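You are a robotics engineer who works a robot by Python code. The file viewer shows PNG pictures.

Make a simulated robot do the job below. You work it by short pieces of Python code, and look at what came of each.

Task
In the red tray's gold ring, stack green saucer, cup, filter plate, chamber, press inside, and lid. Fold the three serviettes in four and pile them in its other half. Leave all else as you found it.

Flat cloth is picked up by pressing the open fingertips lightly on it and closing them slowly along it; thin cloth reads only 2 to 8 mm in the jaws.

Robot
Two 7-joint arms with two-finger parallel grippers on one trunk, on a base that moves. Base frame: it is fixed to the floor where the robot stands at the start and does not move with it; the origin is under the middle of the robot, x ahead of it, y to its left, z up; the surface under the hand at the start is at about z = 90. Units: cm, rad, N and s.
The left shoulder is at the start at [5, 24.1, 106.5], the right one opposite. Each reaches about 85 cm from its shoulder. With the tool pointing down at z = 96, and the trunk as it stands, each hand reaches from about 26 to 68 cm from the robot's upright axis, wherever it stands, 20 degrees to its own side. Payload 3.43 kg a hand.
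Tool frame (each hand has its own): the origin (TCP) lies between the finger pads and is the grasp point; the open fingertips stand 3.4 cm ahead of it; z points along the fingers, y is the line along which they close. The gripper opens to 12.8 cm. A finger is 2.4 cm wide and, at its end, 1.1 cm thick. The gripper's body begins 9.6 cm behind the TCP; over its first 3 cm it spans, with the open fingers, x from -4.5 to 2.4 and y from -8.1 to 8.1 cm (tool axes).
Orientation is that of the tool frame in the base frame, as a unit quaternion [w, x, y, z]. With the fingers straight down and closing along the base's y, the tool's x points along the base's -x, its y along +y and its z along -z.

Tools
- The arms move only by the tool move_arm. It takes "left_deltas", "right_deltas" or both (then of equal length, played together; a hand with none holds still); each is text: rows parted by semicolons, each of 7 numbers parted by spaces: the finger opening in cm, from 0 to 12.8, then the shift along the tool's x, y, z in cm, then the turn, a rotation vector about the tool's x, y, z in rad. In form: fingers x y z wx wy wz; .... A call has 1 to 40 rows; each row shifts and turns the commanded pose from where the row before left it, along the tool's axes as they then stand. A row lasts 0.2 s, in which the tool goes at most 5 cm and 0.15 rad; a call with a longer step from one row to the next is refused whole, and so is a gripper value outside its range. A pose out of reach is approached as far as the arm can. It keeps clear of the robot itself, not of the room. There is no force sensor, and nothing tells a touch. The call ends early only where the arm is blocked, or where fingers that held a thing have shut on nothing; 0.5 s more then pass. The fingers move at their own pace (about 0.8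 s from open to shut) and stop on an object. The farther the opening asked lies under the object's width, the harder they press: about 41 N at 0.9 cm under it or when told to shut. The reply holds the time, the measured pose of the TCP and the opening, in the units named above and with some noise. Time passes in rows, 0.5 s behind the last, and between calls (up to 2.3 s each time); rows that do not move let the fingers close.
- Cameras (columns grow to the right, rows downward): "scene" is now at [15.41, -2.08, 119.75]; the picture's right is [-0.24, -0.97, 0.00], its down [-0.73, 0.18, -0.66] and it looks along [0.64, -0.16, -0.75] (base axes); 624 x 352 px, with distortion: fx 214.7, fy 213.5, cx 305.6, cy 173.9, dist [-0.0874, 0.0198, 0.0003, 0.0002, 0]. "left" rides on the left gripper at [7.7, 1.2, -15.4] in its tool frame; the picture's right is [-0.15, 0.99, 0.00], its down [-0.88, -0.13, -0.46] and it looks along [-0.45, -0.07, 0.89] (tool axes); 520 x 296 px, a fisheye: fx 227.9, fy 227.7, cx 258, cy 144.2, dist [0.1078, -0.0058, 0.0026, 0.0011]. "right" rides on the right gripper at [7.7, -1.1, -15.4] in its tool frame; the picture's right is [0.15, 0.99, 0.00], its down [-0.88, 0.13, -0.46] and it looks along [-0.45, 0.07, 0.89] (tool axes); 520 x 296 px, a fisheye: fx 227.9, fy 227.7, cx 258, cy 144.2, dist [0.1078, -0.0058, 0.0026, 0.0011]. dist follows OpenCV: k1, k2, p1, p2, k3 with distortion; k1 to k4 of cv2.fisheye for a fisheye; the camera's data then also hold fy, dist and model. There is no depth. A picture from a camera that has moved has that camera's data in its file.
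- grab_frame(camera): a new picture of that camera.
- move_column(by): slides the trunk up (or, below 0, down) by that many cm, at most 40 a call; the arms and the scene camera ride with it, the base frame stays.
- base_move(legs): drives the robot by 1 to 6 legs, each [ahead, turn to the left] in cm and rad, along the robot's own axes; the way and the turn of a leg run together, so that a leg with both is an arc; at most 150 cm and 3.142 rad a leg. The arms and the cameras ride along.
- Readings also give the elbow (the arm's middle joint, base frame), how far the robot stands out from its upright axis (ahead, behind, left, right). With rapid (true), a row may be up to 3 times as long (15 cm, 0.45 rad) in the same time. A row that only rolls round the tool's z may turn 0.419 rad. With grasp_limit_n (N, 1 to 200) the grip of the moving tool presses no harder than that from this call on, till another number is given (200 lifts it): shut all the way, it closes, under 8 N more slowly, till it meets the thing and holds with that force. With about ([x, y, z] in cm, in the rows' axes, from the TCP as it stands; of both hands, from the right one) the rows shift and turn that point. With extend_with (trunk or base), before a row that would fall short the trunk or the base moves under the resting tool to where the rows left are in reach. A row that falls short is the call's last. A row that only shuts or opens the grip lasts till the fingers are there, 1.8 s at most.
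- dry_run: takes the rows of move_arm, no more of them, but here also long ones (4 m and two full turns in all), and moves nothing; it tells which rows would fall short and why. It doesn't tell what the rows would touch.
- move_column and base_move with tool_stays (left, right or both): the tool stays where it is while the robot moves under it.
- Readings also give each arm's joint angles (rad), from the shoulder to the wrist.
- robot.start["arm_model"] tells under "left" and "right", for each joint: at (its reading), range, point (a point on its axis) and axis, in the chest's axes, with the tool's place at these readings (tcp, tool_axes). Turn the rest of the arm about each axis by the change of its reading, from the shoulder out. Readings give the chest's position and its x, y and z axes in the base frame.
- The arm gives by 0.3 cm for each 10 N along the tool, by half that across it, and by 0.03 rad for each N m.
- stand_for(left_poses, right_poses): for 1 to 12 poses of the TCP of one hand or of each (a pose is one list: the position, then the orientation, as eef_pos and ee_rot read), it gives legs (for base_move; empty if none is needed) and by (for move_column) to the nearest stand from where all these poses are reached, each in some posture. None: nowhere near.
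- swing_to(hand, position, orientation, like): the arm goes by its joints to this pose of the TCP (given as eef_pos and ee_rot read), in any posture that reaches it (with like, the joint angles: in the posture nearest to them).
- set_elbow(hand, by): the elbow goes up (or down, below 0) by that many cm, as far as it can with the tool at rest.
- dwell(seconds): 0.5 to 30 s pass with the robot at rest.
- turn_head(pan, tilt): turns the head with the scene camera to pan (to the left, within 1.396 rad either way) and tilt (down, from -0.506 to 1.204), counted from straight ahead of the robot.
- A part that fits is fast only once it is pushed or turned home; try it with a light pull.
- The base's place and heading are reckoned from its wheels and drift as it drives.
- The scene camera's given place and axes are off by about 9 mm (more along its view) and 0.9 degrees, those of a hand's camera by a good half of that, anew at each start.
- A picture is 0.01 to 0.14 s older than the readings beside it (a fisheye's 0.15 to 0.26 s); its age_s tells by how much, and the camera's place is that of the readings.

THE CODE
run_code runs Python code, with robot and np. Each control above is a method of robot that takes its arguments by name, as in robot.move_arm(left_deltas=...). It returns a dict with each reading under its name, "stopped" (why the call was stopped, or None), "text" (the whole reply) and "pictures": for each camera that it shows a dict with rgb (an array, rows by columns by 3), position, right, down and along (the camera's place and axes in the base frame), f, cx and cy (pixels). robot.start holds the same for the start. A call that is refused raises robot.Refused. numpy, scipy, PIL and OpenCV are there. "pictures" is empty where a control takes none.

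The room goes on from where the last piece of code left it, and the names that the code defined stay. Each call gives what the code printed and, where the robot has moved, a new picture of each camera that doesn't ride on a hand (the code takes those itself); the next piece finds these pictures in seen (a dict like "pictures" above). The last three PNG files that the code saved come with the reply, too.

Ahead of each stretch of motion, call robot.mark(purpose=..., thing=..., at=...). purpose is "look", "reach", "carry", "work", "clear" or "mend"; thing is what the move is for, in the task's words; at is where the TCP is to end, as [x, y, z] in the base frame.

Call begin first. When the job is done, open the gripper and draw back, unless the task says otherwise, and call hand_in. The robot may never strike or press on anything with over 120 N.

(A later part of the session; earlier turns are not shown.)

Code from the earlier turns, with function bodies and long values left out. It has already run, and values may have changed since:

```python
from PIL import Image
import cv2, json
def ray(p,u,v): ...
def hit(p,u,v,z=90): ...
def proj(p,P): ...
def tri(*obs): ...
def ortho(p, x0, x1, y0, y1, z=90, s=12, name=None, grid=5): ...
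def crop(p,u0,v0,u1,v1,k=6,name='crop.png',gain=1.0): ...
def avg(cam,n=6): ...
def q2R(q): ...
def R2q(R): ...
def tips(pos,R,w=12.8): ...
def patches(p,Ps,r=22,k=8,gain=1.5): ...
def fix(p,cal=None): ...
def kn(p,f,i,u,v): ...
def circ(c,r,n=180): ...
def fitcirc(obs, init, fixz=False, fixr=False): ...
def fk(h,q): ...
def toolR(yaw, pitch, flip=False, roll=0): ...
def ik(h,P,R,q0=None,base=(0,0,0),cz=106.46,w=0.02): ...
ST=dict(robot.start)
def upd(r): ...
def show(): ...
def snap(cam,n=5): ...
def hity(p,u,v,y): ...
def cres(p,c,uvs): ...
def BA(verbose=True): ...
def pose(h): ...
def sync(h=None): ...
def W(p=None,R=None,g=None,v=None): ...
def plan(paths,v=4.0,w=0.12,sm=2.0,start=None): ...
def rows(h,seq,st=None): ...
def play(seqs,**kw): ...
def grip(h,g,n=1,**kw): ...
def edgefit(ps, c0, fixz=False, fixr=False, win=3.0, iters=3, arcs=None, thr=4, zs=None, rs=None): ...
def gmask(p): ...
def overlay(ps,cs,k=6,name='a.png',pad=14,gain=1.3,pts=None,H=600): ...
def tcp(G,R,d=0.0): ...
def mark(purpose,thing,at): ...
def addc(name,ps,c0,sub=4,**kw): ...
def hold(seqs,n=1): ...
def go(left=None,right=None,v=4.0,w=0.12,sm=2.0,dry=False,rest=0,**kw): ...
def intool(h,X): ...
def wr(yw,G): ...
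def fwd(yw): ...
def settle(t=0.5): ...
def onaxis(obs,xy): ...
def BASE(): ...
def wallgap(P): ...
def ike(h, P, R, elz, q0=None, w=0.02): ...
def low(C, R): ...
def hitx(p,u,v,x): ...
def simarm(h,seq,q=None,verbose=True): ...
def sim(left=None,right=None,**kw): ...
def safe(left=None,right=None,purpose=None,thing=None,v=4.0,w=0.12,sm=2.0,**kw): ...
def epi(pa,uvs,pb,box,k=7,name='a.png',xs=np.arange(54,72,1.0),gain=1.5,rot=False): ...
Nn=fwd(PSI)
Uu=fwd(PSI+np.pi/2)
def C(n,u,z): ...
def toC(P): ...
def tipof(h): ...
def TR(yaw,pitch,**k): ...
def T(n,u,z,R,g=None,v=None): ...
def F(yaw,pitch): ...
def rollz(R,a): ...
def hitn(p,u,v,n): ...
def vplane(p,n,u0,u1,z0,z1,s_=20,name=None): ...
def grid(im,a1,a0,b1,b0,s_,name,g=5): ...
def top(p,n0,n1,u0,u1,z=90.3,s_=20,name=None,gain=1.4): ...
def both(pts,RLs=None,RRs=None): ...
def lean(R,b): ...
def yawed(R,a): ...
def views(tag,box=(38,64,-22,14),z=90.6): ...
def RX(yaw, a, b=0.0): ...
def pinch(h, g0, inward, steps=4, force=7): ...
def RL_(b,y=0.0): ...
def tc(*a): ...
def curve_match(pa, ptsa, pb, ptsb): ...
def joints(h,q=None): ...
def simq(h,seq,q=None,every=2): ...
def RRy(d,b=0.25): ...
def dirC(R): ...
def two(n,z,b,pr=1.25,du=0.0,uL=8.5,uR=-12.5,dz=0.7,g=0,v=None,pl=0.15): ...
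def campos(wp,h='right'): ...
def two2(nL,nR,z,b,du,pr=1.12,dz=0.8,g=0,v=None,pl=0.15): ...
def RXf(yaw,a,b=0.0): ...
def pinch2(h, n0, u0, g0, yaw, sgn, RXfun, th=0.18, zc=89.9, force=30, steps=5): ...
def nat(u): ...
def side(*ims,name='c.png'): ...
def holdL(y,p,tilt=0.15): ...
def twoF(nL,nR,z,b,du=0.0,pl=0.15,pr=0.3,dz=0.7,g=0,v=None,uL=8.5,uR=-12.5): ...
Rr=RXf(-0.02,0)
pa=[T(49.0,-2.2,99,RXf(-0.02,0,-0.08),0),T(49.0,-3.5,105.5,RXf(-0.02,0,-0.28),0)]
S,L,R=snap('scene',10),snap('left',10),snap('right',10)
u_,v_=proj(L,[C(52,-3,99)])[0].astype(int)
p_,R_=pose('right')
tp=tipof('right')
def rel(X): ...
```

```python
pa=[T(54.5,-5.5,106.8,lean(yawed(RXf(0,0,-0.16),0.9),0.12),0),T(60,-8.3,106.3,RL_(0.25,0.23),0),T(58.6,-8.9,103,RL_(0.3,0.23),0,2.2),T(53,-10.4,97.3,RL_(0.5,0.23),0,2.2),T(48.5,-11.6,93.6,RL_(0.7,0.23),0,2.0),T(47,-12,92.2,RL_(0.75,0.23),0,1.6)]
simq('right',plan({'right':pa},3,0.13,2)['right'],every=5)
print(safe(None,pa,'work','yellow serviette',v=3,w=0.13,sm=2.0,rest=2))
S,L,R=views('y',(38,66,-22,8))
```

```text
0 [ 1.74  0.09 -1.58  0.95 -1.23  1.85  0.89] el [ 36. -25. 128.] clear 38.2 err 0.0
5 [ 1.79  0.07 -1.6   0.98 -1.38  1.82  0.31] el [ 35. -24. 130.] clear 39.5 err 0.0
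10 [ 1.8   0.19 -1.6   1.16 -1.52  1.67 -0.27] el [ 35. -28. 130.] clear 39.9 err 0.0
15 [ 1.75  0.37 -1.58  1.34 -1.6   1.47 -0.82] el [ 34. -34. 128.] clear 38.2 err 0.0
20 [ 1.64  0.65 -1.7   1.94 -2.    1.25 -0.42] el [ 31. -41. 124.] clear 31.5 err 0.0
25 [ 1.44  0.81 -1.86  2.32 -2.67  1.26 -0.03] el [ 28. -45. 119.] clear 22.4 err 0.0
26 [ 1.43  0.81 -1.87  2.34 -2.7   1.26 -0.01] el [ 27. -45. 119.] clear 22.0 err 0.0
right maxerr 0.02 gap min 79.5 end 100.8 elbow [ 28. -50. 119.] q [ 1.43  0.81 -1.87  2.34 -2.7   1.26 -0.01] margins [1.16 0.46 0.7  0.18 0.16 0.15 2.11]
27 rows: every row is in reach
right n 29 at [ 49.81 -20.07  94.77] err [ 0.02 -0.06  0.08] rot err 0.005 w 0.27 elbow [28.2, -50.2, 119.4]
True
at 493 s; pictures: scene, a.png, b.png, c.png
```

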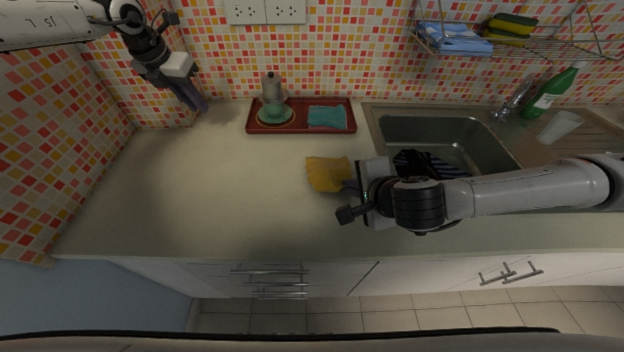

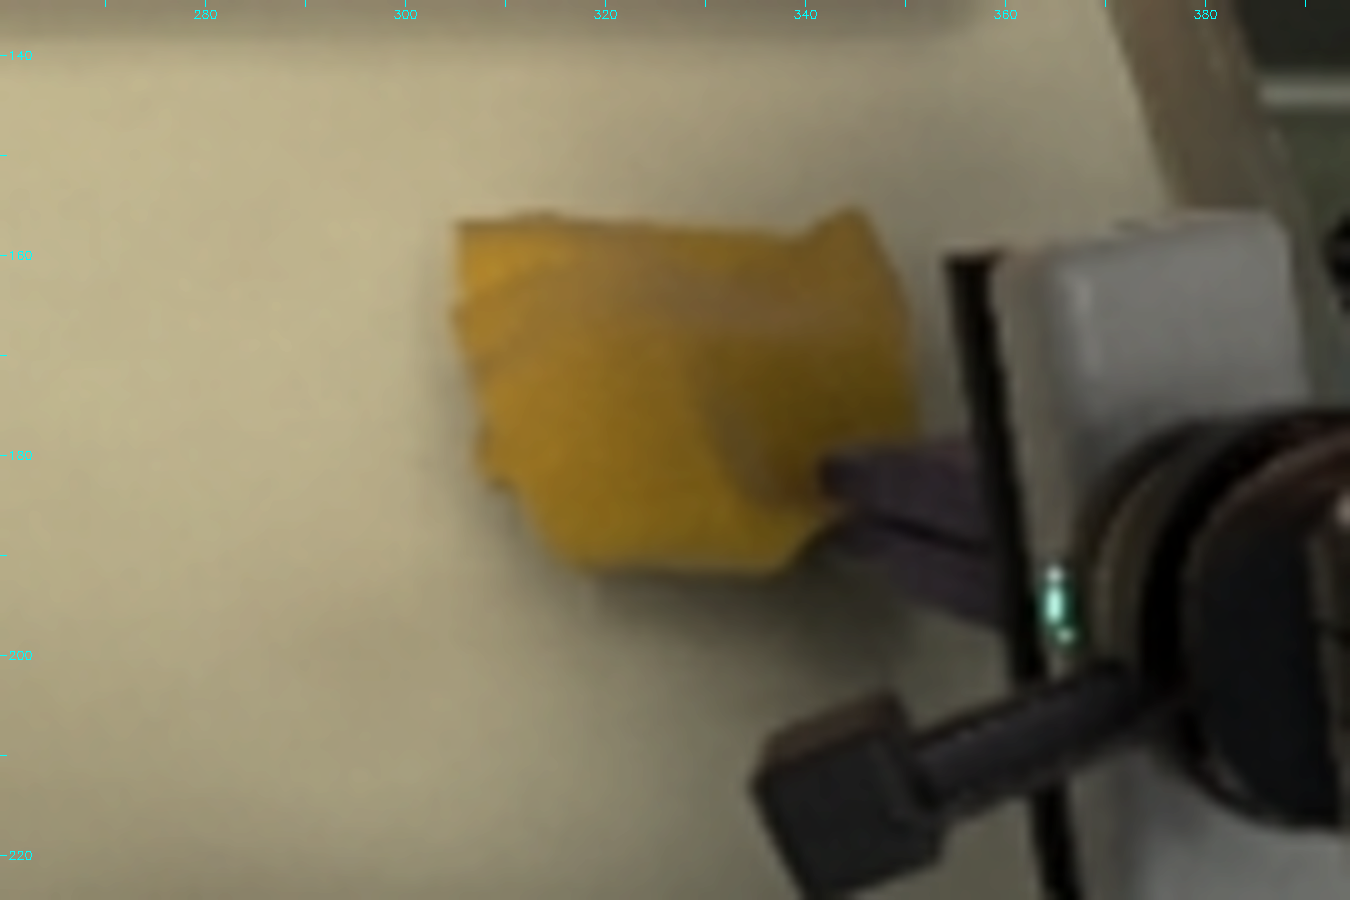

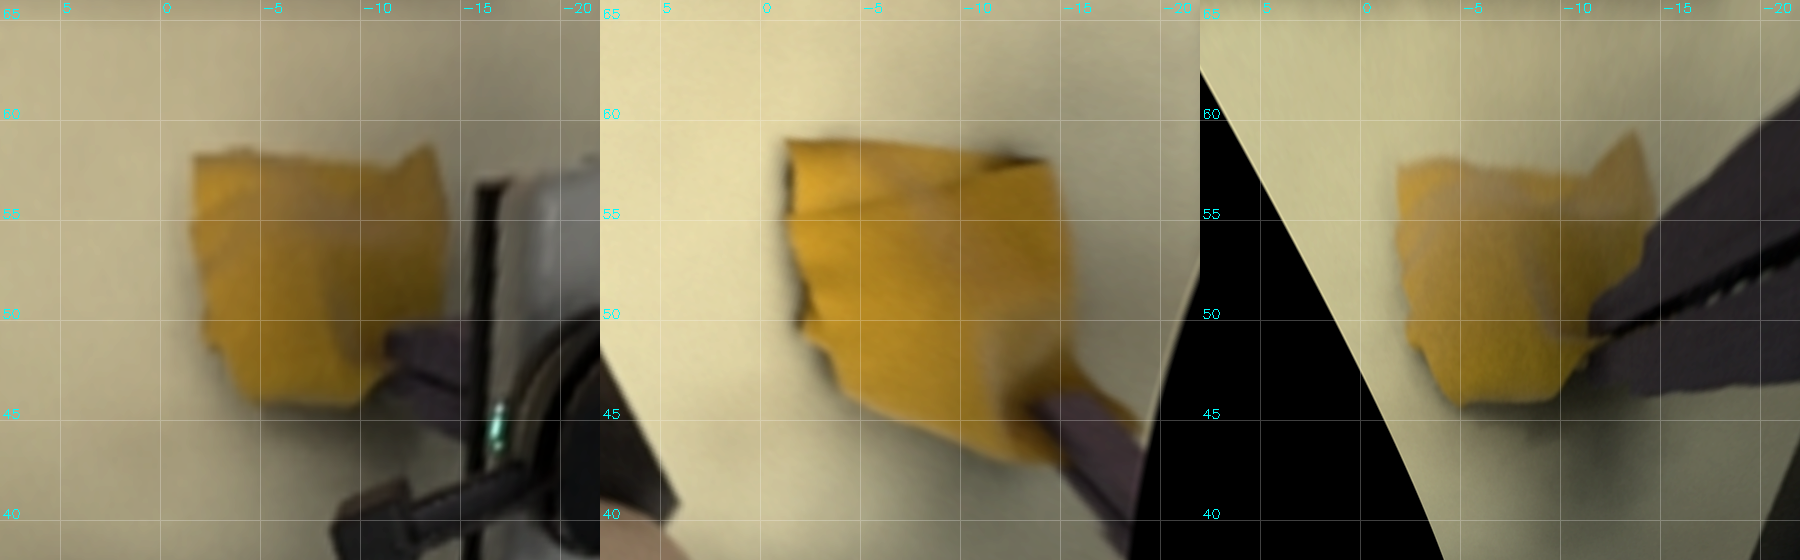

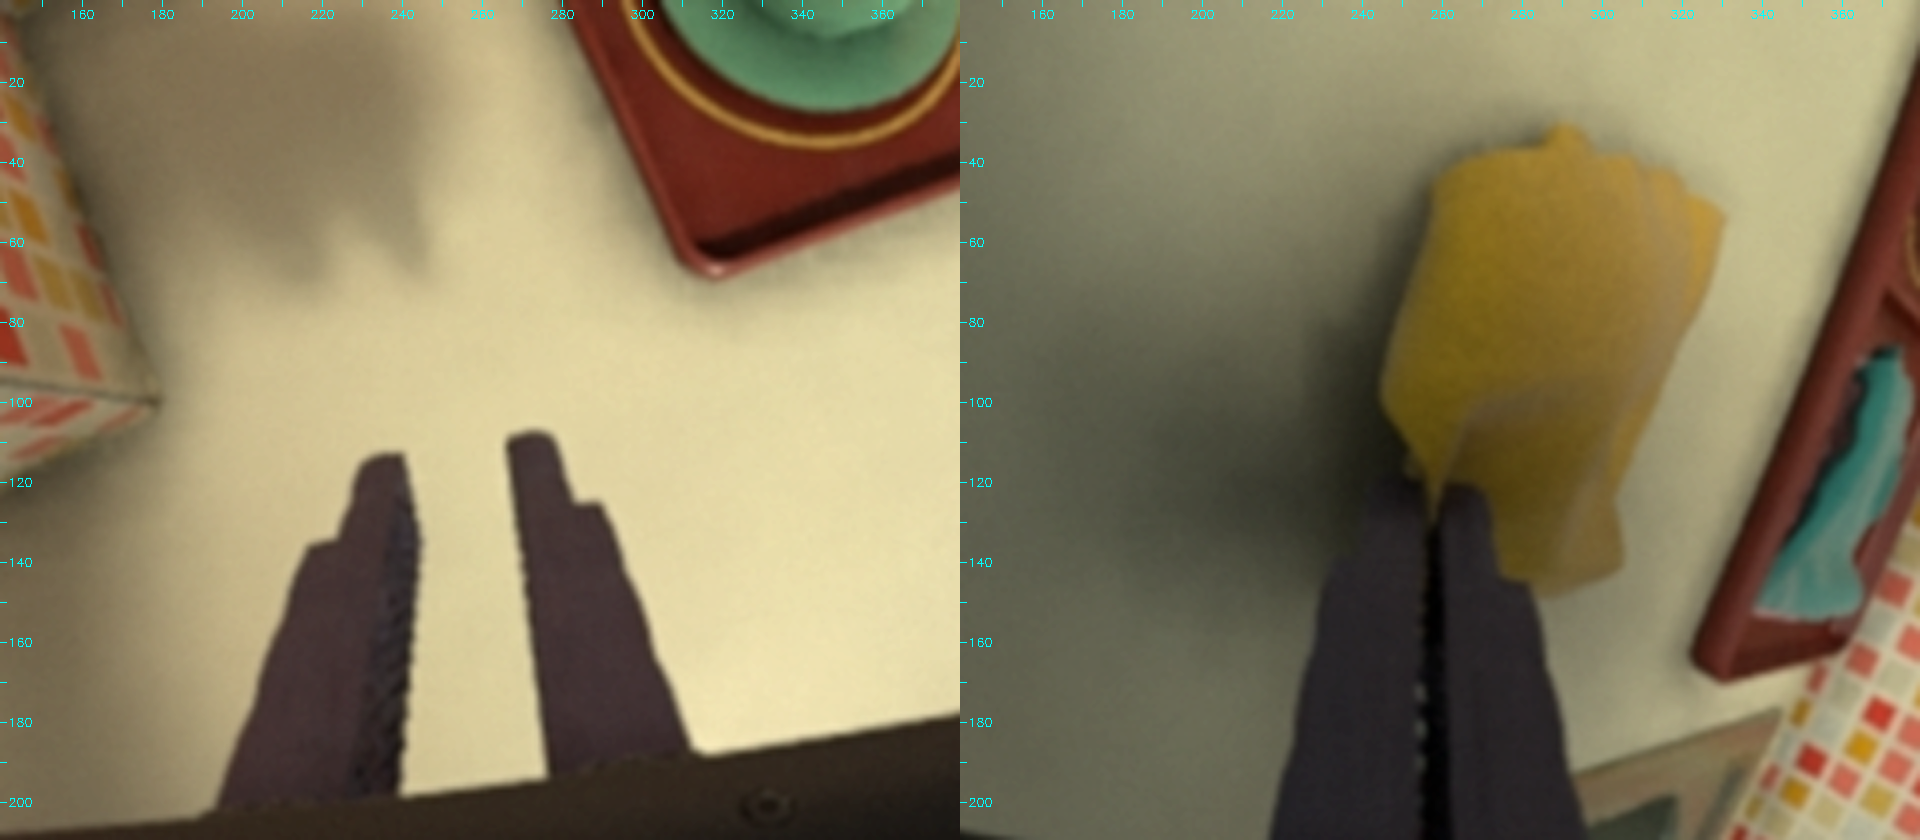

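```python
mark('clear','yellow serviette',C(44.5,-12.5,98))
grip('right',1.8,2)
pa=[T(45.0,-12.6,94.0,RL_(0.68,0.23),1.8),T(44.5,-11.5,97,RL_(0.4,0.15),3.0),T(46.0,-8.5,97.5,RL_(0.0,0.0),4.0)]
print(safe(None,pa,'reach','yellow serviette',v=2.6,w=0.12,sm=2.0,rest=1))
S,L,R=views('y',(38,66,-22,8))
```

```text
right n 2 at [ 49.82 -20.07  94.78] err [ 0.03 -0.06  0.09] rot err 0.005 w 1.86 elbow [28.2, -50.2, 119.4]
right maxerr 0.02 gap min 91.4 end 91.4 elbow [ 36. -42. 125.] q [ 1.66  0.45 -1.63  1.67 -1.5   1.54 -0.36] margins [1.3  0.85 0.69 0.14 0.2  0.47 2.64]
10 rows: every row is in reach
right n 11 at [ 51.53 -16.23 100.95] err [-0.04 -0.04  0.05] rot err 0.004 w 3.95 elbow [35.6, -41.7, 124.7]
True
at 496 s; pictures: scene, a.png, b.png, c.png
```

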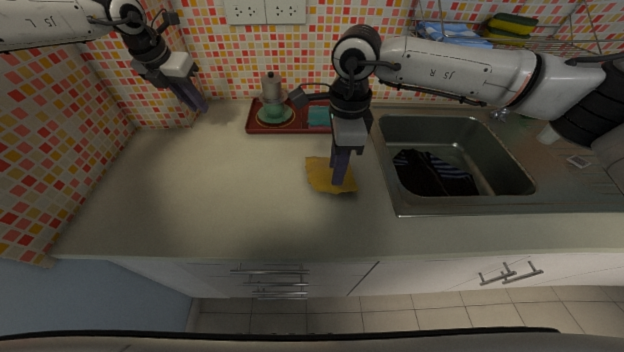

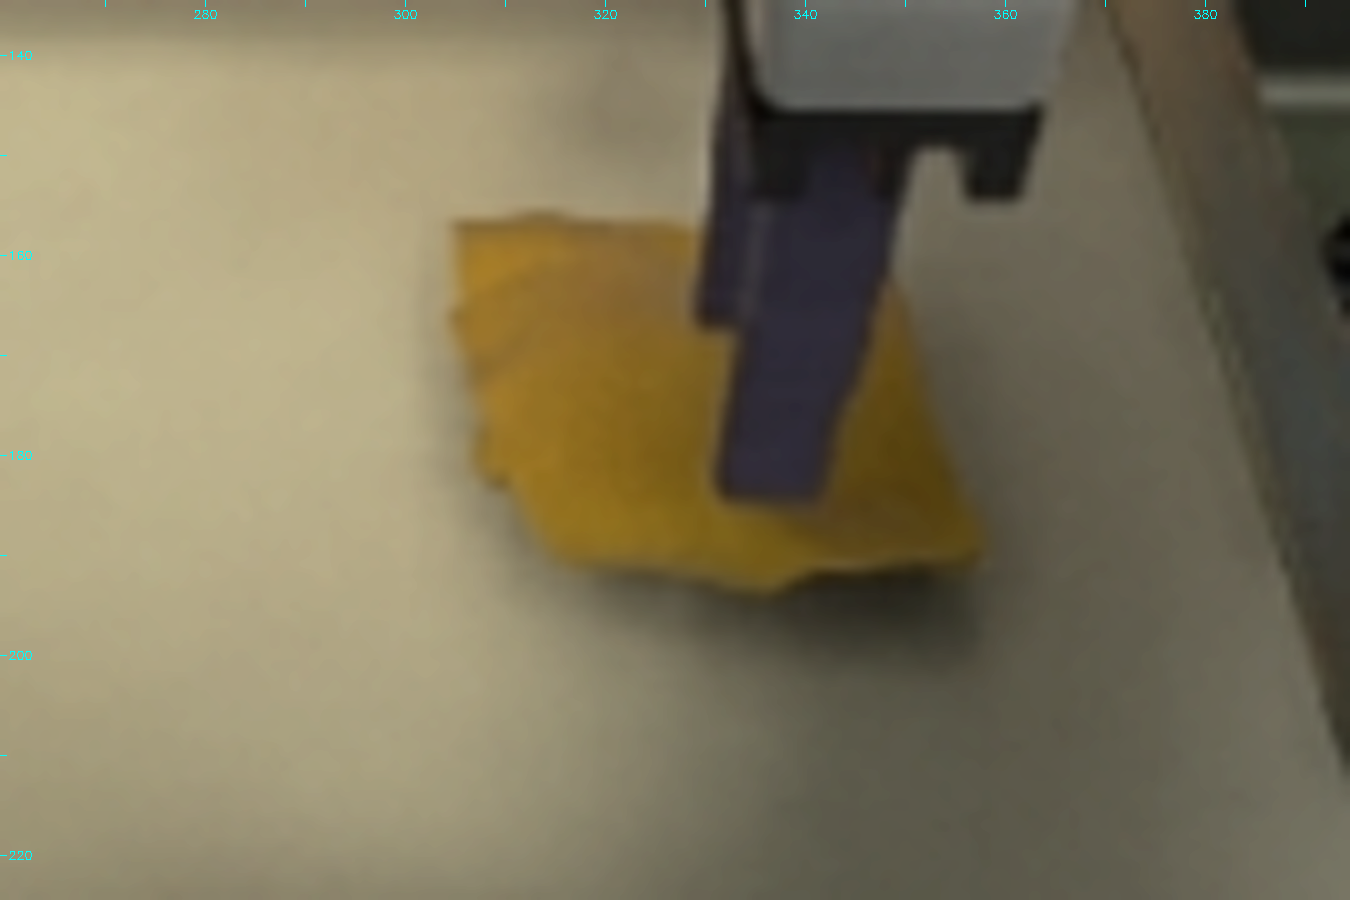

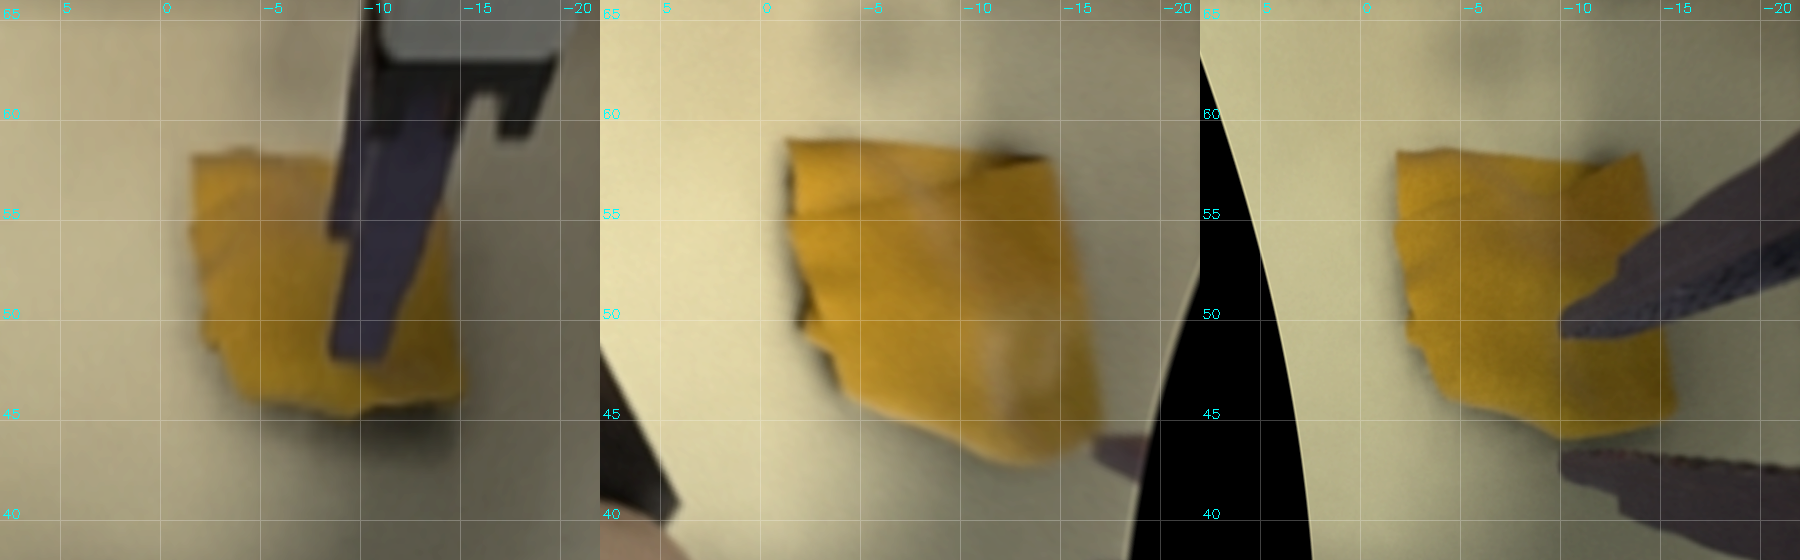

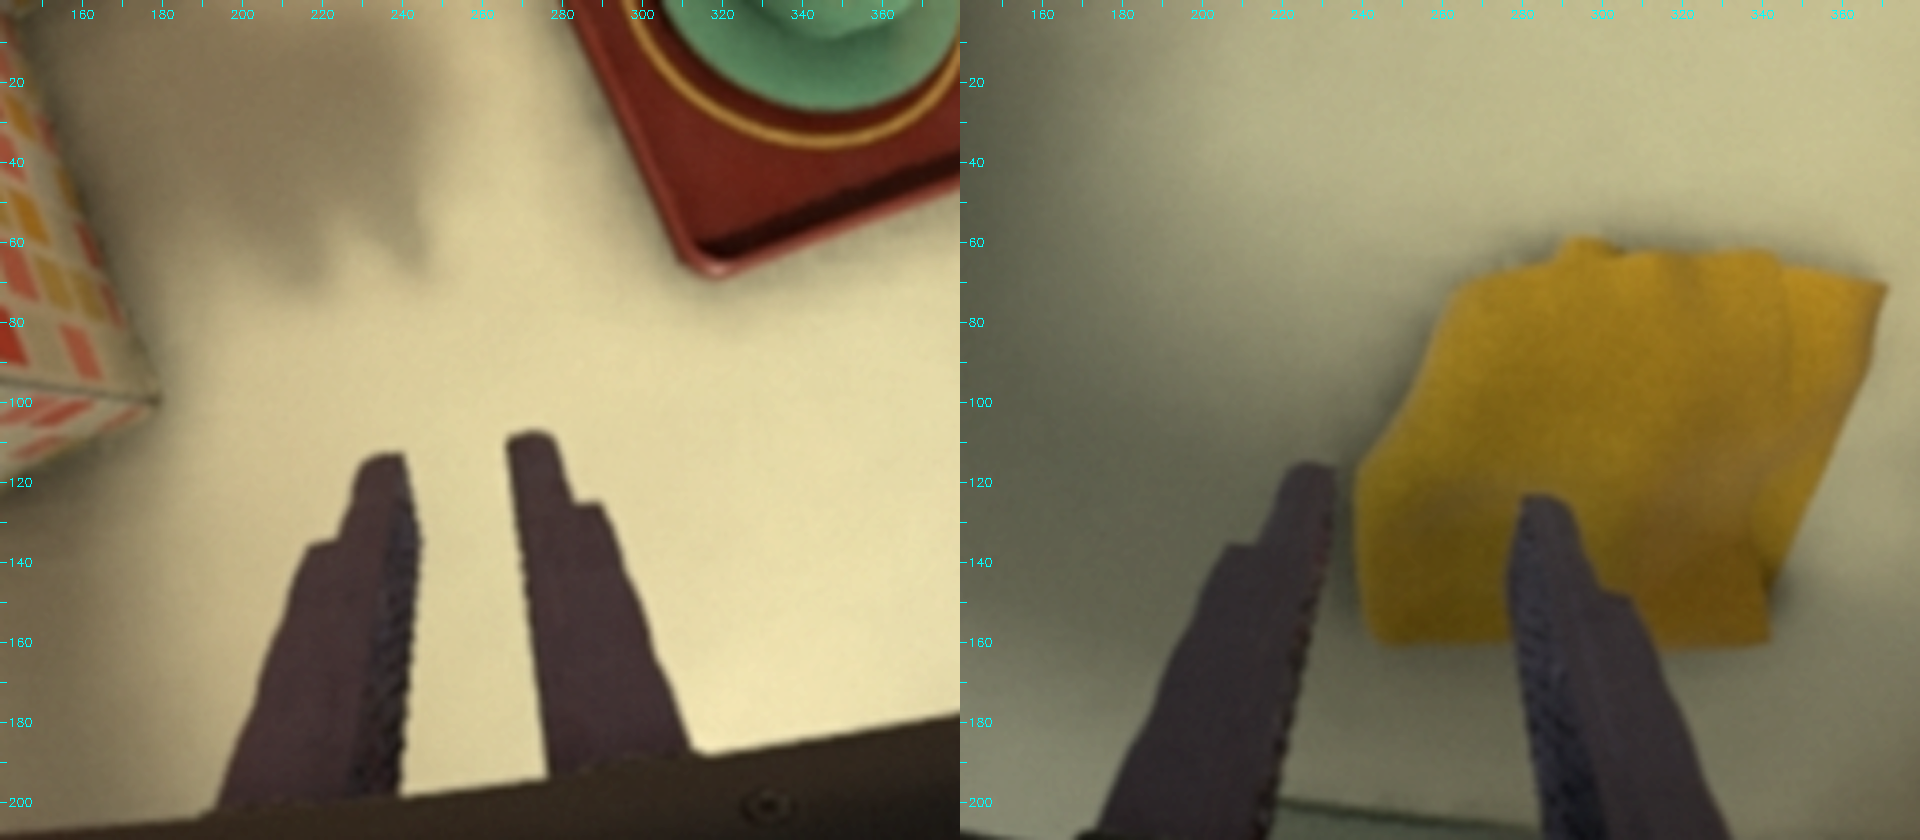

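```python
S,L,R=snap('scene',12),snap('left',12),snap('right',12)
def enh(a):
    g=a.astype(float);b=cv2.GaussianBlur(g,(0,0),25);return np.clip(g+1.5*(g-b),0,255).astype(np.uint8)
u_,v_=proj(L,[C(52,-8,91)])[0].astype(int);print(u_,v_)
Image.fromarray(enh(crop(L,u_-50,v_-50,min(u_+45,520),v_+50,10,None,1.4))).save('b.png')
Image.fromarray(enh(crop(R,225,45,385,175,8,None,1.5))).save('c.png')
Image.fromarray(enh(crop(S,298,148,364,202,16,None,1.5))).save('a.png')
```

```text
478 118
at 496 s; pictures: b.png, c.png, a.png
```

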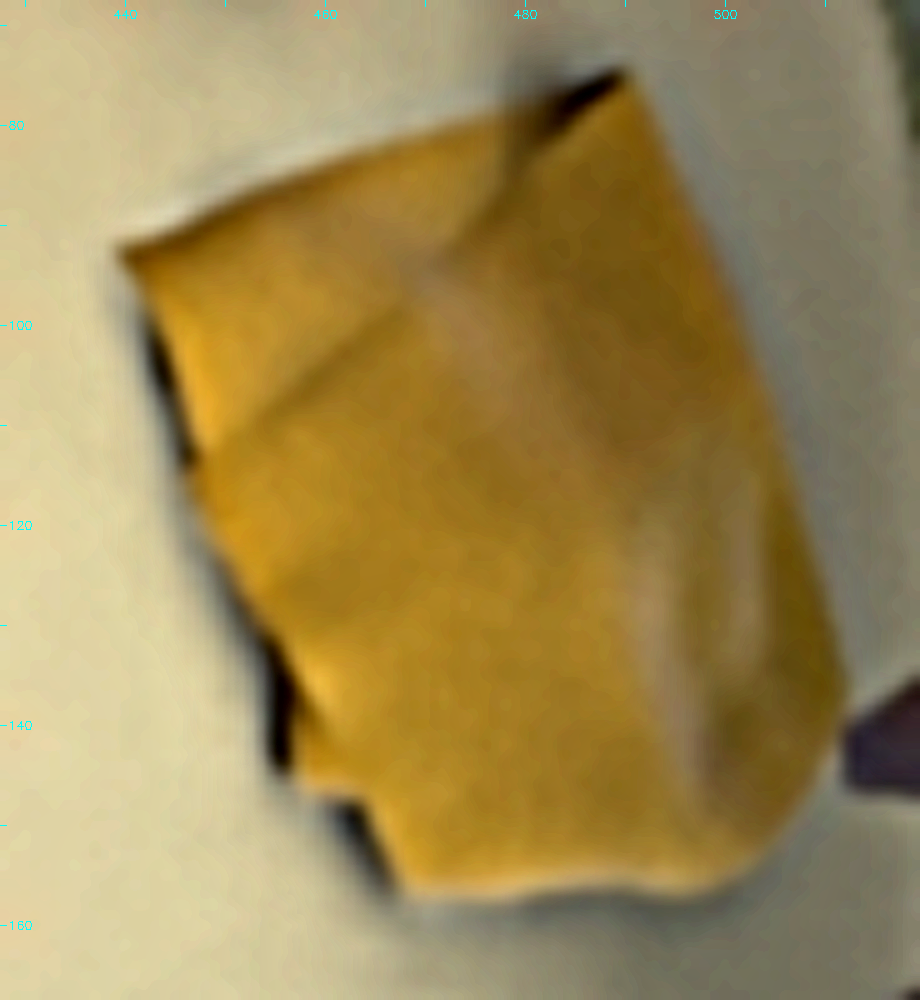

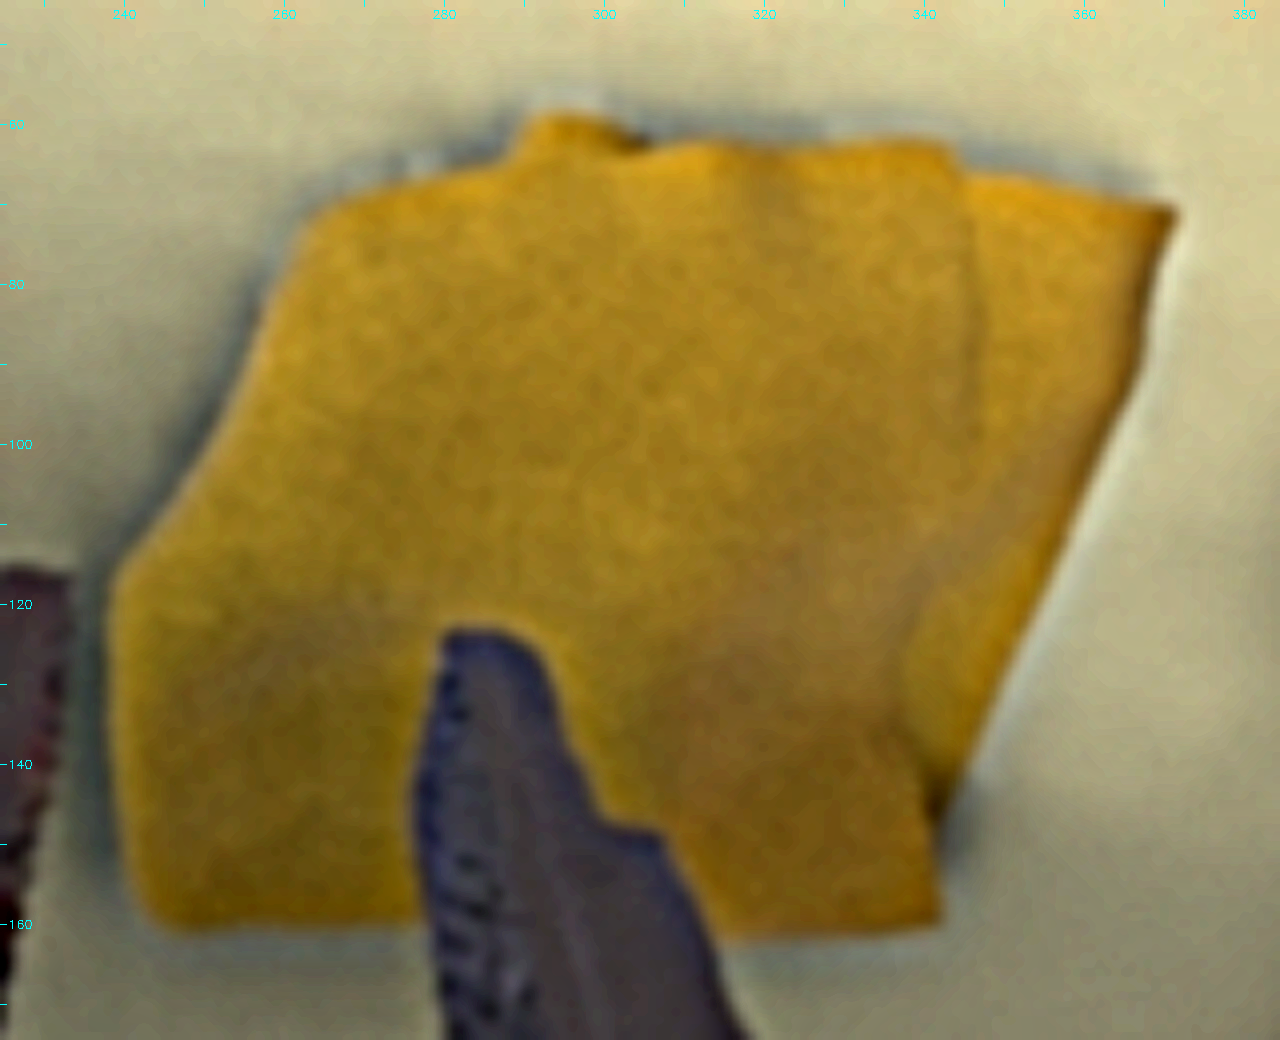

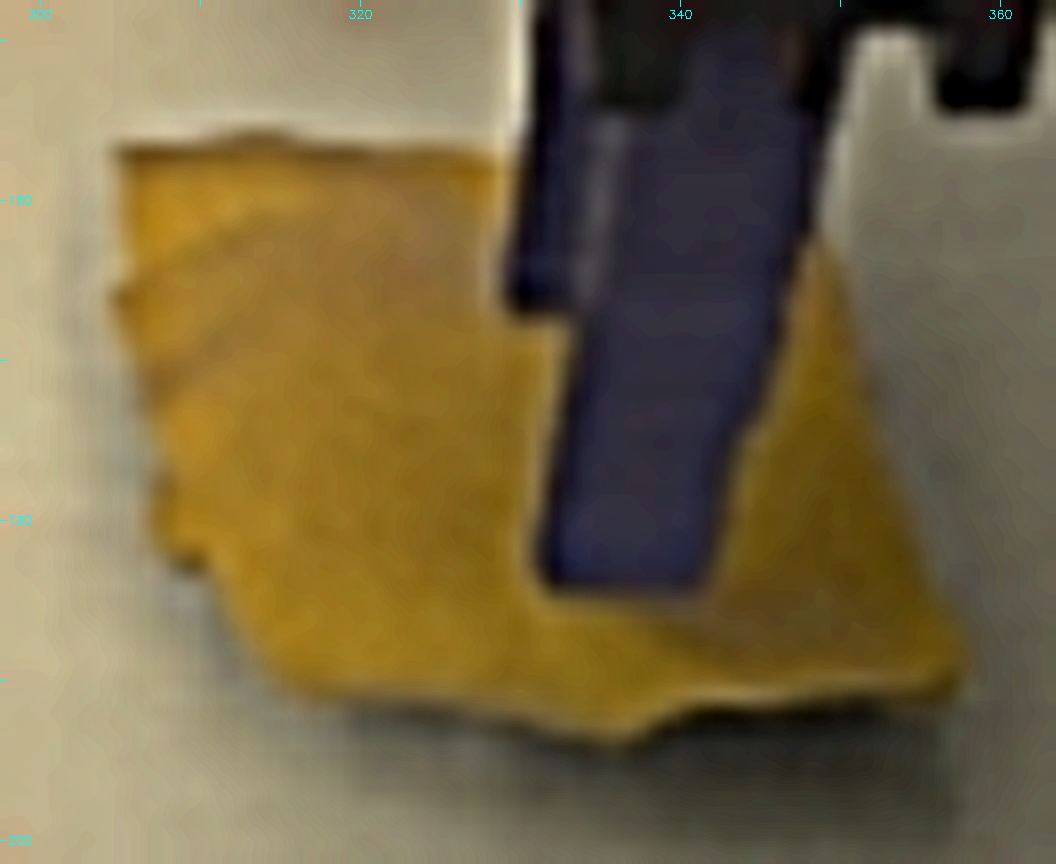

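```python
print(toC(tipof('right')).round(1), ST['right_width'])
for nm,obs in [('far-left low',((L,439,92),(R,372,70),(S,304.5,156.5))),('top far-left',((L,446.5,116),(R,343,62),(S,304.5,166))),('B fold left',((L,456.5,146),(R,292,59),(S,308,182.5))),
  ('T fold left',((L,468,157),(R,264,72),(S,316,191))),('near mid',((L,497,157),(R,239,117),(S,336,194))),('C0',((L,512,137),(R,244,160),(S,357.5,190))),('far-right top',((L,490,74.5),(R,342,160)))]:
    X,res=tri(*obs);print(nm,toC(X).round(1),res)
```

```text
[46.  -8.5 97.6] 3.95
far-left low [58.9 -1.6 90. ] [0.16, 0.15, 0.19]
top far-left [54.8 -1.5 90.4] [0.07, 0.07, 0.11]
B fold left [49.  -2.4 90.2] [0.03, 0.04, 0.05]
T fold left [46.2 -4.3 90.4] [0.02, 0.04, 0.03]
near mid [44.1 -9.3 92.3] [0.28, 0.02, 0.3]
C0 [ 45.5 -15.   91.9] [0.34, 0.15, 0.27]
far-right top [ 58.2 -13.7  91. ] [0.08, 0.08]
at 496 s; pictures: none, as the robot has not moved
```

```python
Rd=RL_(-0.2,0.0)
pa=[T(48.3,-5.4,94.0,Rd,4.0,3.0),T(49.0,-4.8,91.9,Rd,4.0,1.6),T(49.0,-4.8,90.95,Rd,4.0,0.8)]
print(safe(None,pa,'mend','yellow serviette',v=3,w=0.12,sm=1.0,rest=1))
print(toC(tipof('right')).round(2))
Rd2=RL_(-0.2,-0.18)
pa=[T(52.0,-4.1,90.95,Rd2,4.0,0.6)]
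print(safe(None,pa,'mend','yellow serviette',v=0.6,w=0.05,sm=1.0,rest=1))
pa=[T(52.0,-4.2,94.0,Rd2,4.0,2.0),T(49,-6.5,96.5,RL_(-0.1,-0.1),5.0),T(46.5,-8.5,96.5,RL_(0,0),5.0)]
print(safe(None,pa,'reach','yellow serviette',v=3,w=0.12,sm=1.5,rest=1))
S,L,R=views('y',(38,66,-22,8))
u_,v_=proj(L,[C(52,-8,91)])[0].astype(int)
side(enh(crop(L,u_-55,v_-60,min(u_+45,520),v_+50,8,None,1.4)),enh(crop(R,225,35,395,175,6,None,1.5)),name='c.png')
```

```text
right maxerr 0.01 gap min 83.6 end 83.6 elbow [ 39. -34. 121.] q [ 1.5   0.19 -1.64  1.15 -1.44  1.58 -0.61] margins [1.35 0.6  0.92 0.94 1.38 0.39 2.39]
6 rows: every row is in reach
right n 7 at [ 55.68 -13.03  94.33] err [-0.03 -0.02  0.05] rot err 0.005 w 3.95 elbow [38.7, -34.2, 120.6]
True
[48.96 -4.83 91.  ]
right maxerr 0.01 gap min 81.5 end 81.5 elbow [ 39. -32. 120.] q [ 1.49  0.12 -1.62  0.96 -1.43  1.58 -0.56] margins [1.47 0.53 0.93 0.93 1.42 0.42 2.39]
7 rows: every row is in reach
right n 8 at [ 58.82 -12.85  94.37] err [ 0.07 -0.01  0.09] rot err 0.007 w 3.95 elbow [39.2, -31.9, 120.4]
True
right maxerr 0.01 gap min 81.5 end 91.2 elbow [ 36. -42. 124.] q [ 1.62  0.45 -1.62  1.65 -1.53  1.54 -0.37] margins [1.35 0.53 0.95 0.86 1.33 0.4  2.45]
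6 rows: every row is in reach
right n 7 at [ 52.12 -16.27  99.99] err [ 0.05 -0.01  0.09] rot err 0.006 w 5.05 elbow [35.8, -41.5, 124.8]
True
at 501 s; pictures: scene, a.png, b.png, c.png
```

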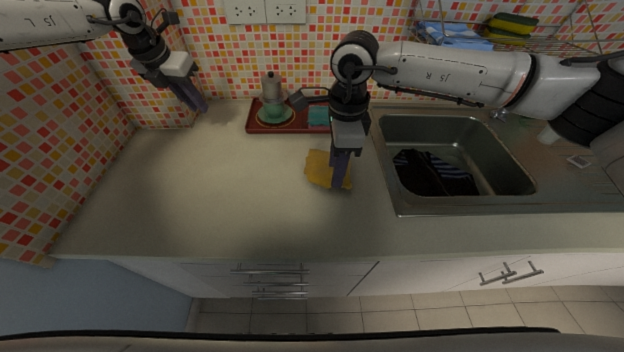

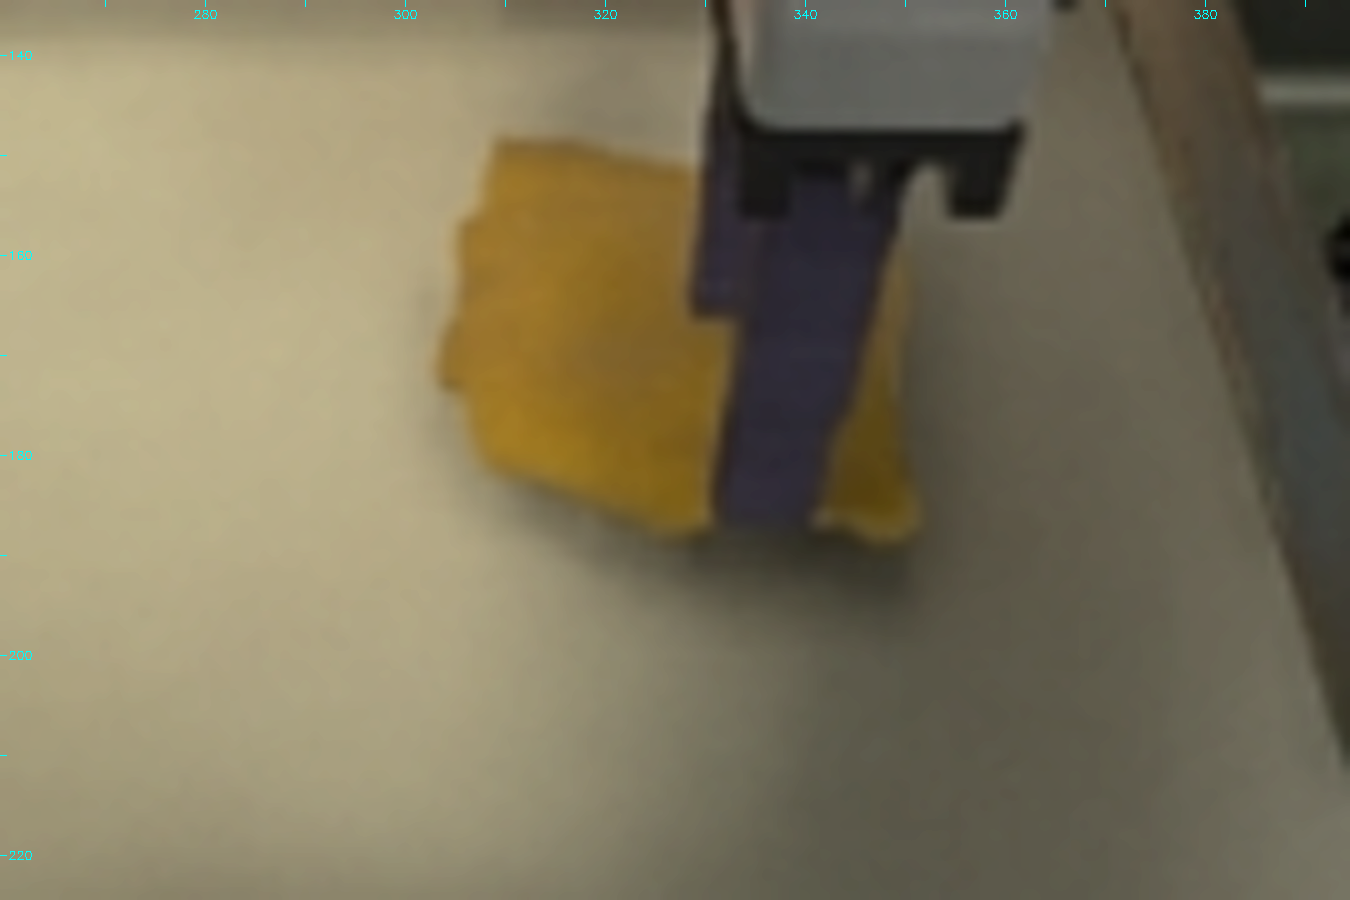

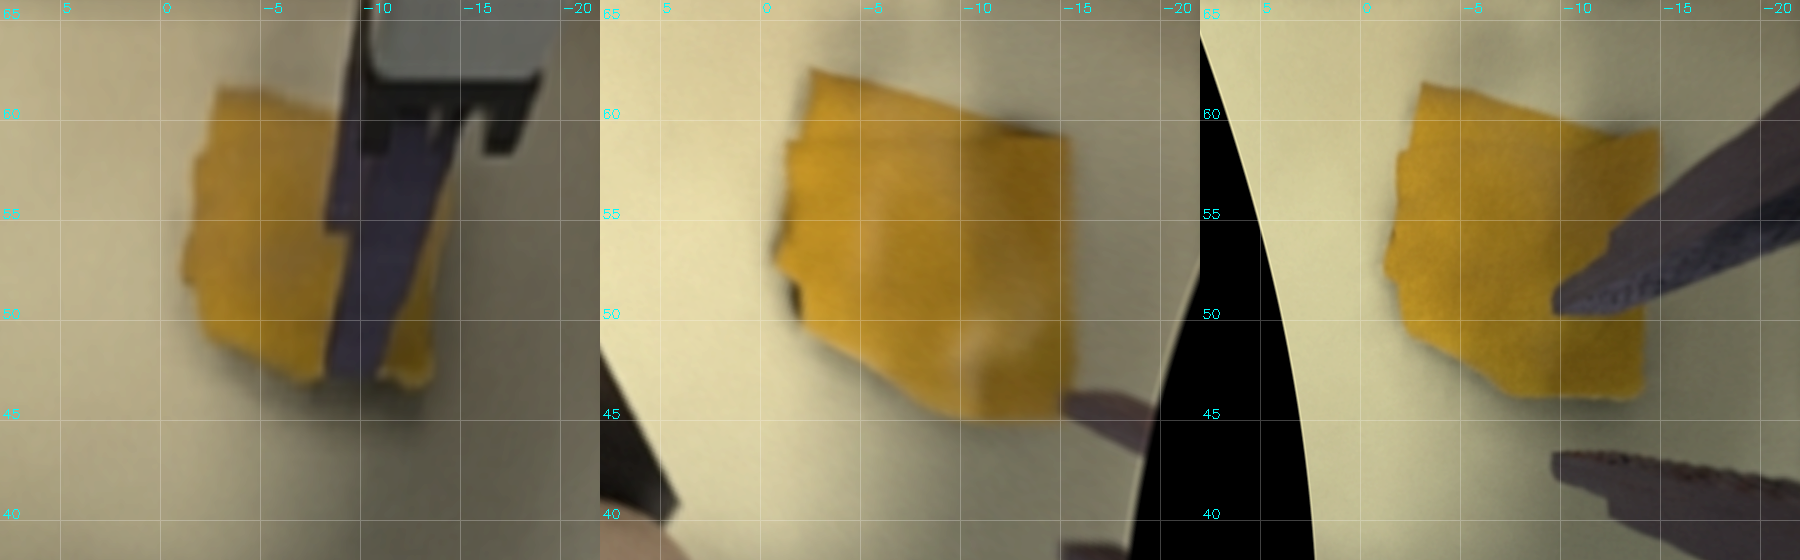

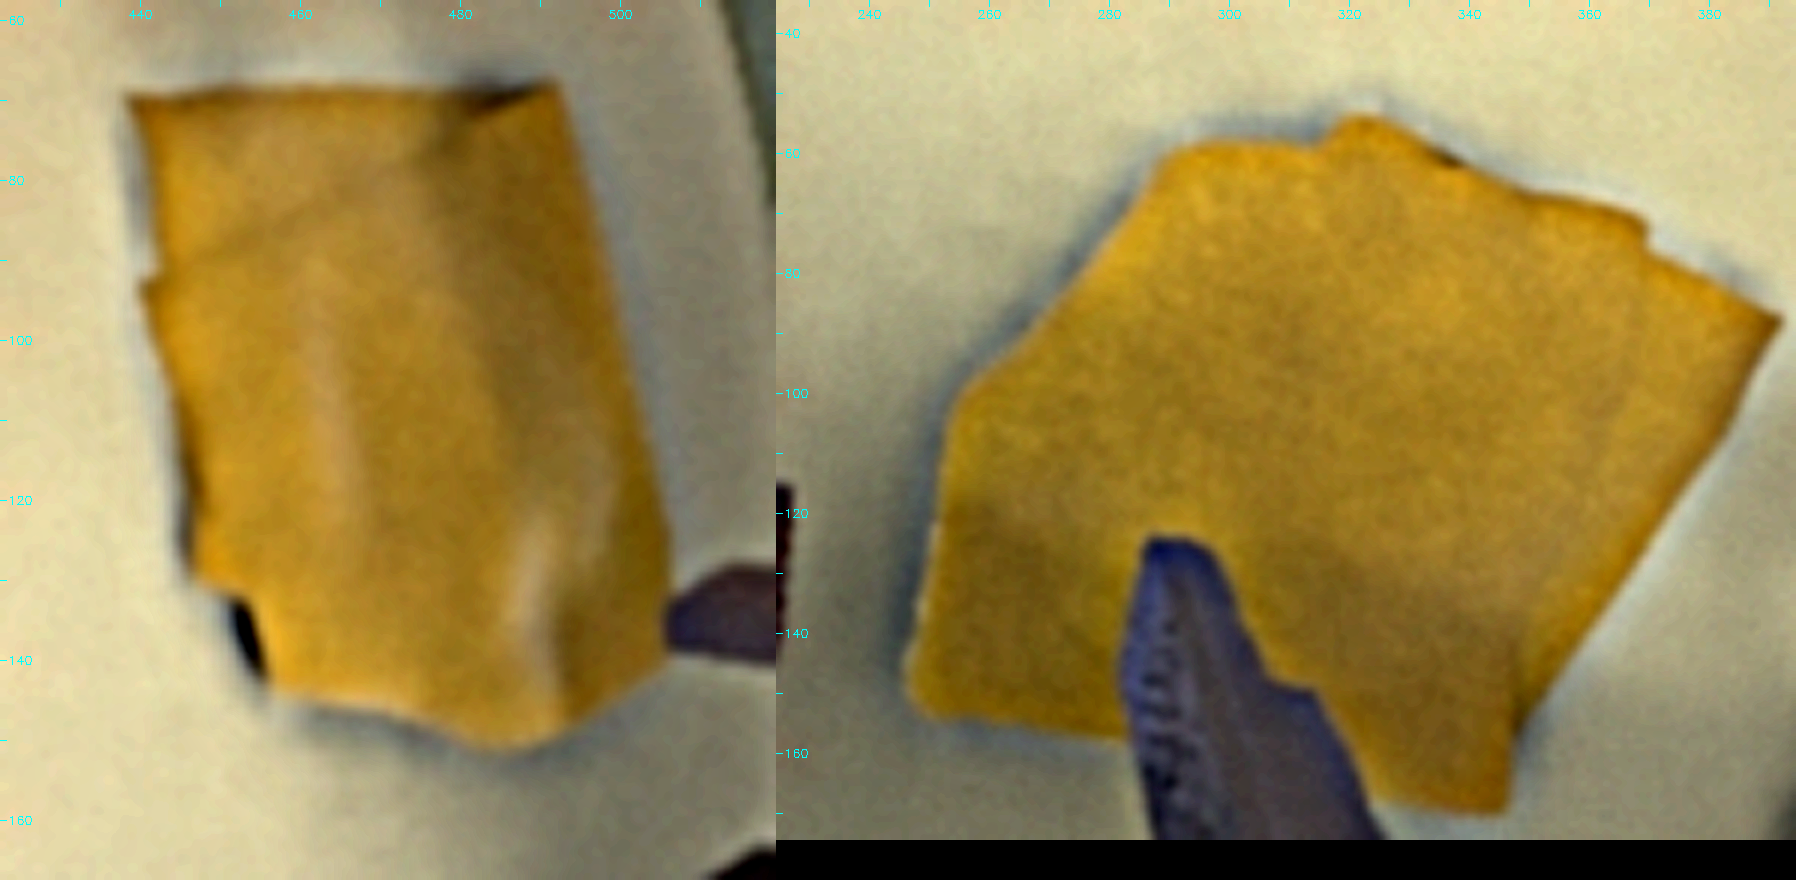

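```python
yw=-0.2;fw=np.cos(yw)*Nn+np.sin(yw)*Uu
Rp=RL_(0.02,yw)
pa=[T(48.2,-7.55,93.6,Rp,5.6,2.2),T(48.2,-7.55,91.2,Rp,5.6,1.6),T(48.2,-7.55,90.2,Rp,5.6,0.8)]
print(safe(None,pa,'reach','yellow serviette',v=2.2,w=0.12,sm=1.0,rest=1))
print(toC(tipof('right')).round(2))
pinch('right',5.6,fw,steps=5,force=25)
print(ST['right_width'],toC(tipof('right')).round(2))
S,L,R=views('y',(38,66,-22,8))
```

```text
right maxerr 0.01 gap min 89.5 end 89.5 elbow [ 37. -40. 122.] q [ 1.54  0.39 -1.71  1.56 -1.62  1.42 -0.19] margins [1.34 0.79 0.86 0.88 1.25 0.5  2.68]
6 rows: every row is in reach
right n 7 at [ 53.81 -15.55  93.74] err [-0.   -0.03  0.14] rot err 0.005 w 5.62 elbow [36.61, -40.0, 121.7]
True
[48.21 -7.59 90.34]
right n 9 at [ 56.21 -16.41  93.81] err [-0.01 -0.05  0.21] rot err 0.004 w 0.68 elbow [36.9, -39.3, 121.6]
0.68 [50.7  -8.11 90.41]
at 505 s; pictures: scene, a.png, b.png, c.png
```

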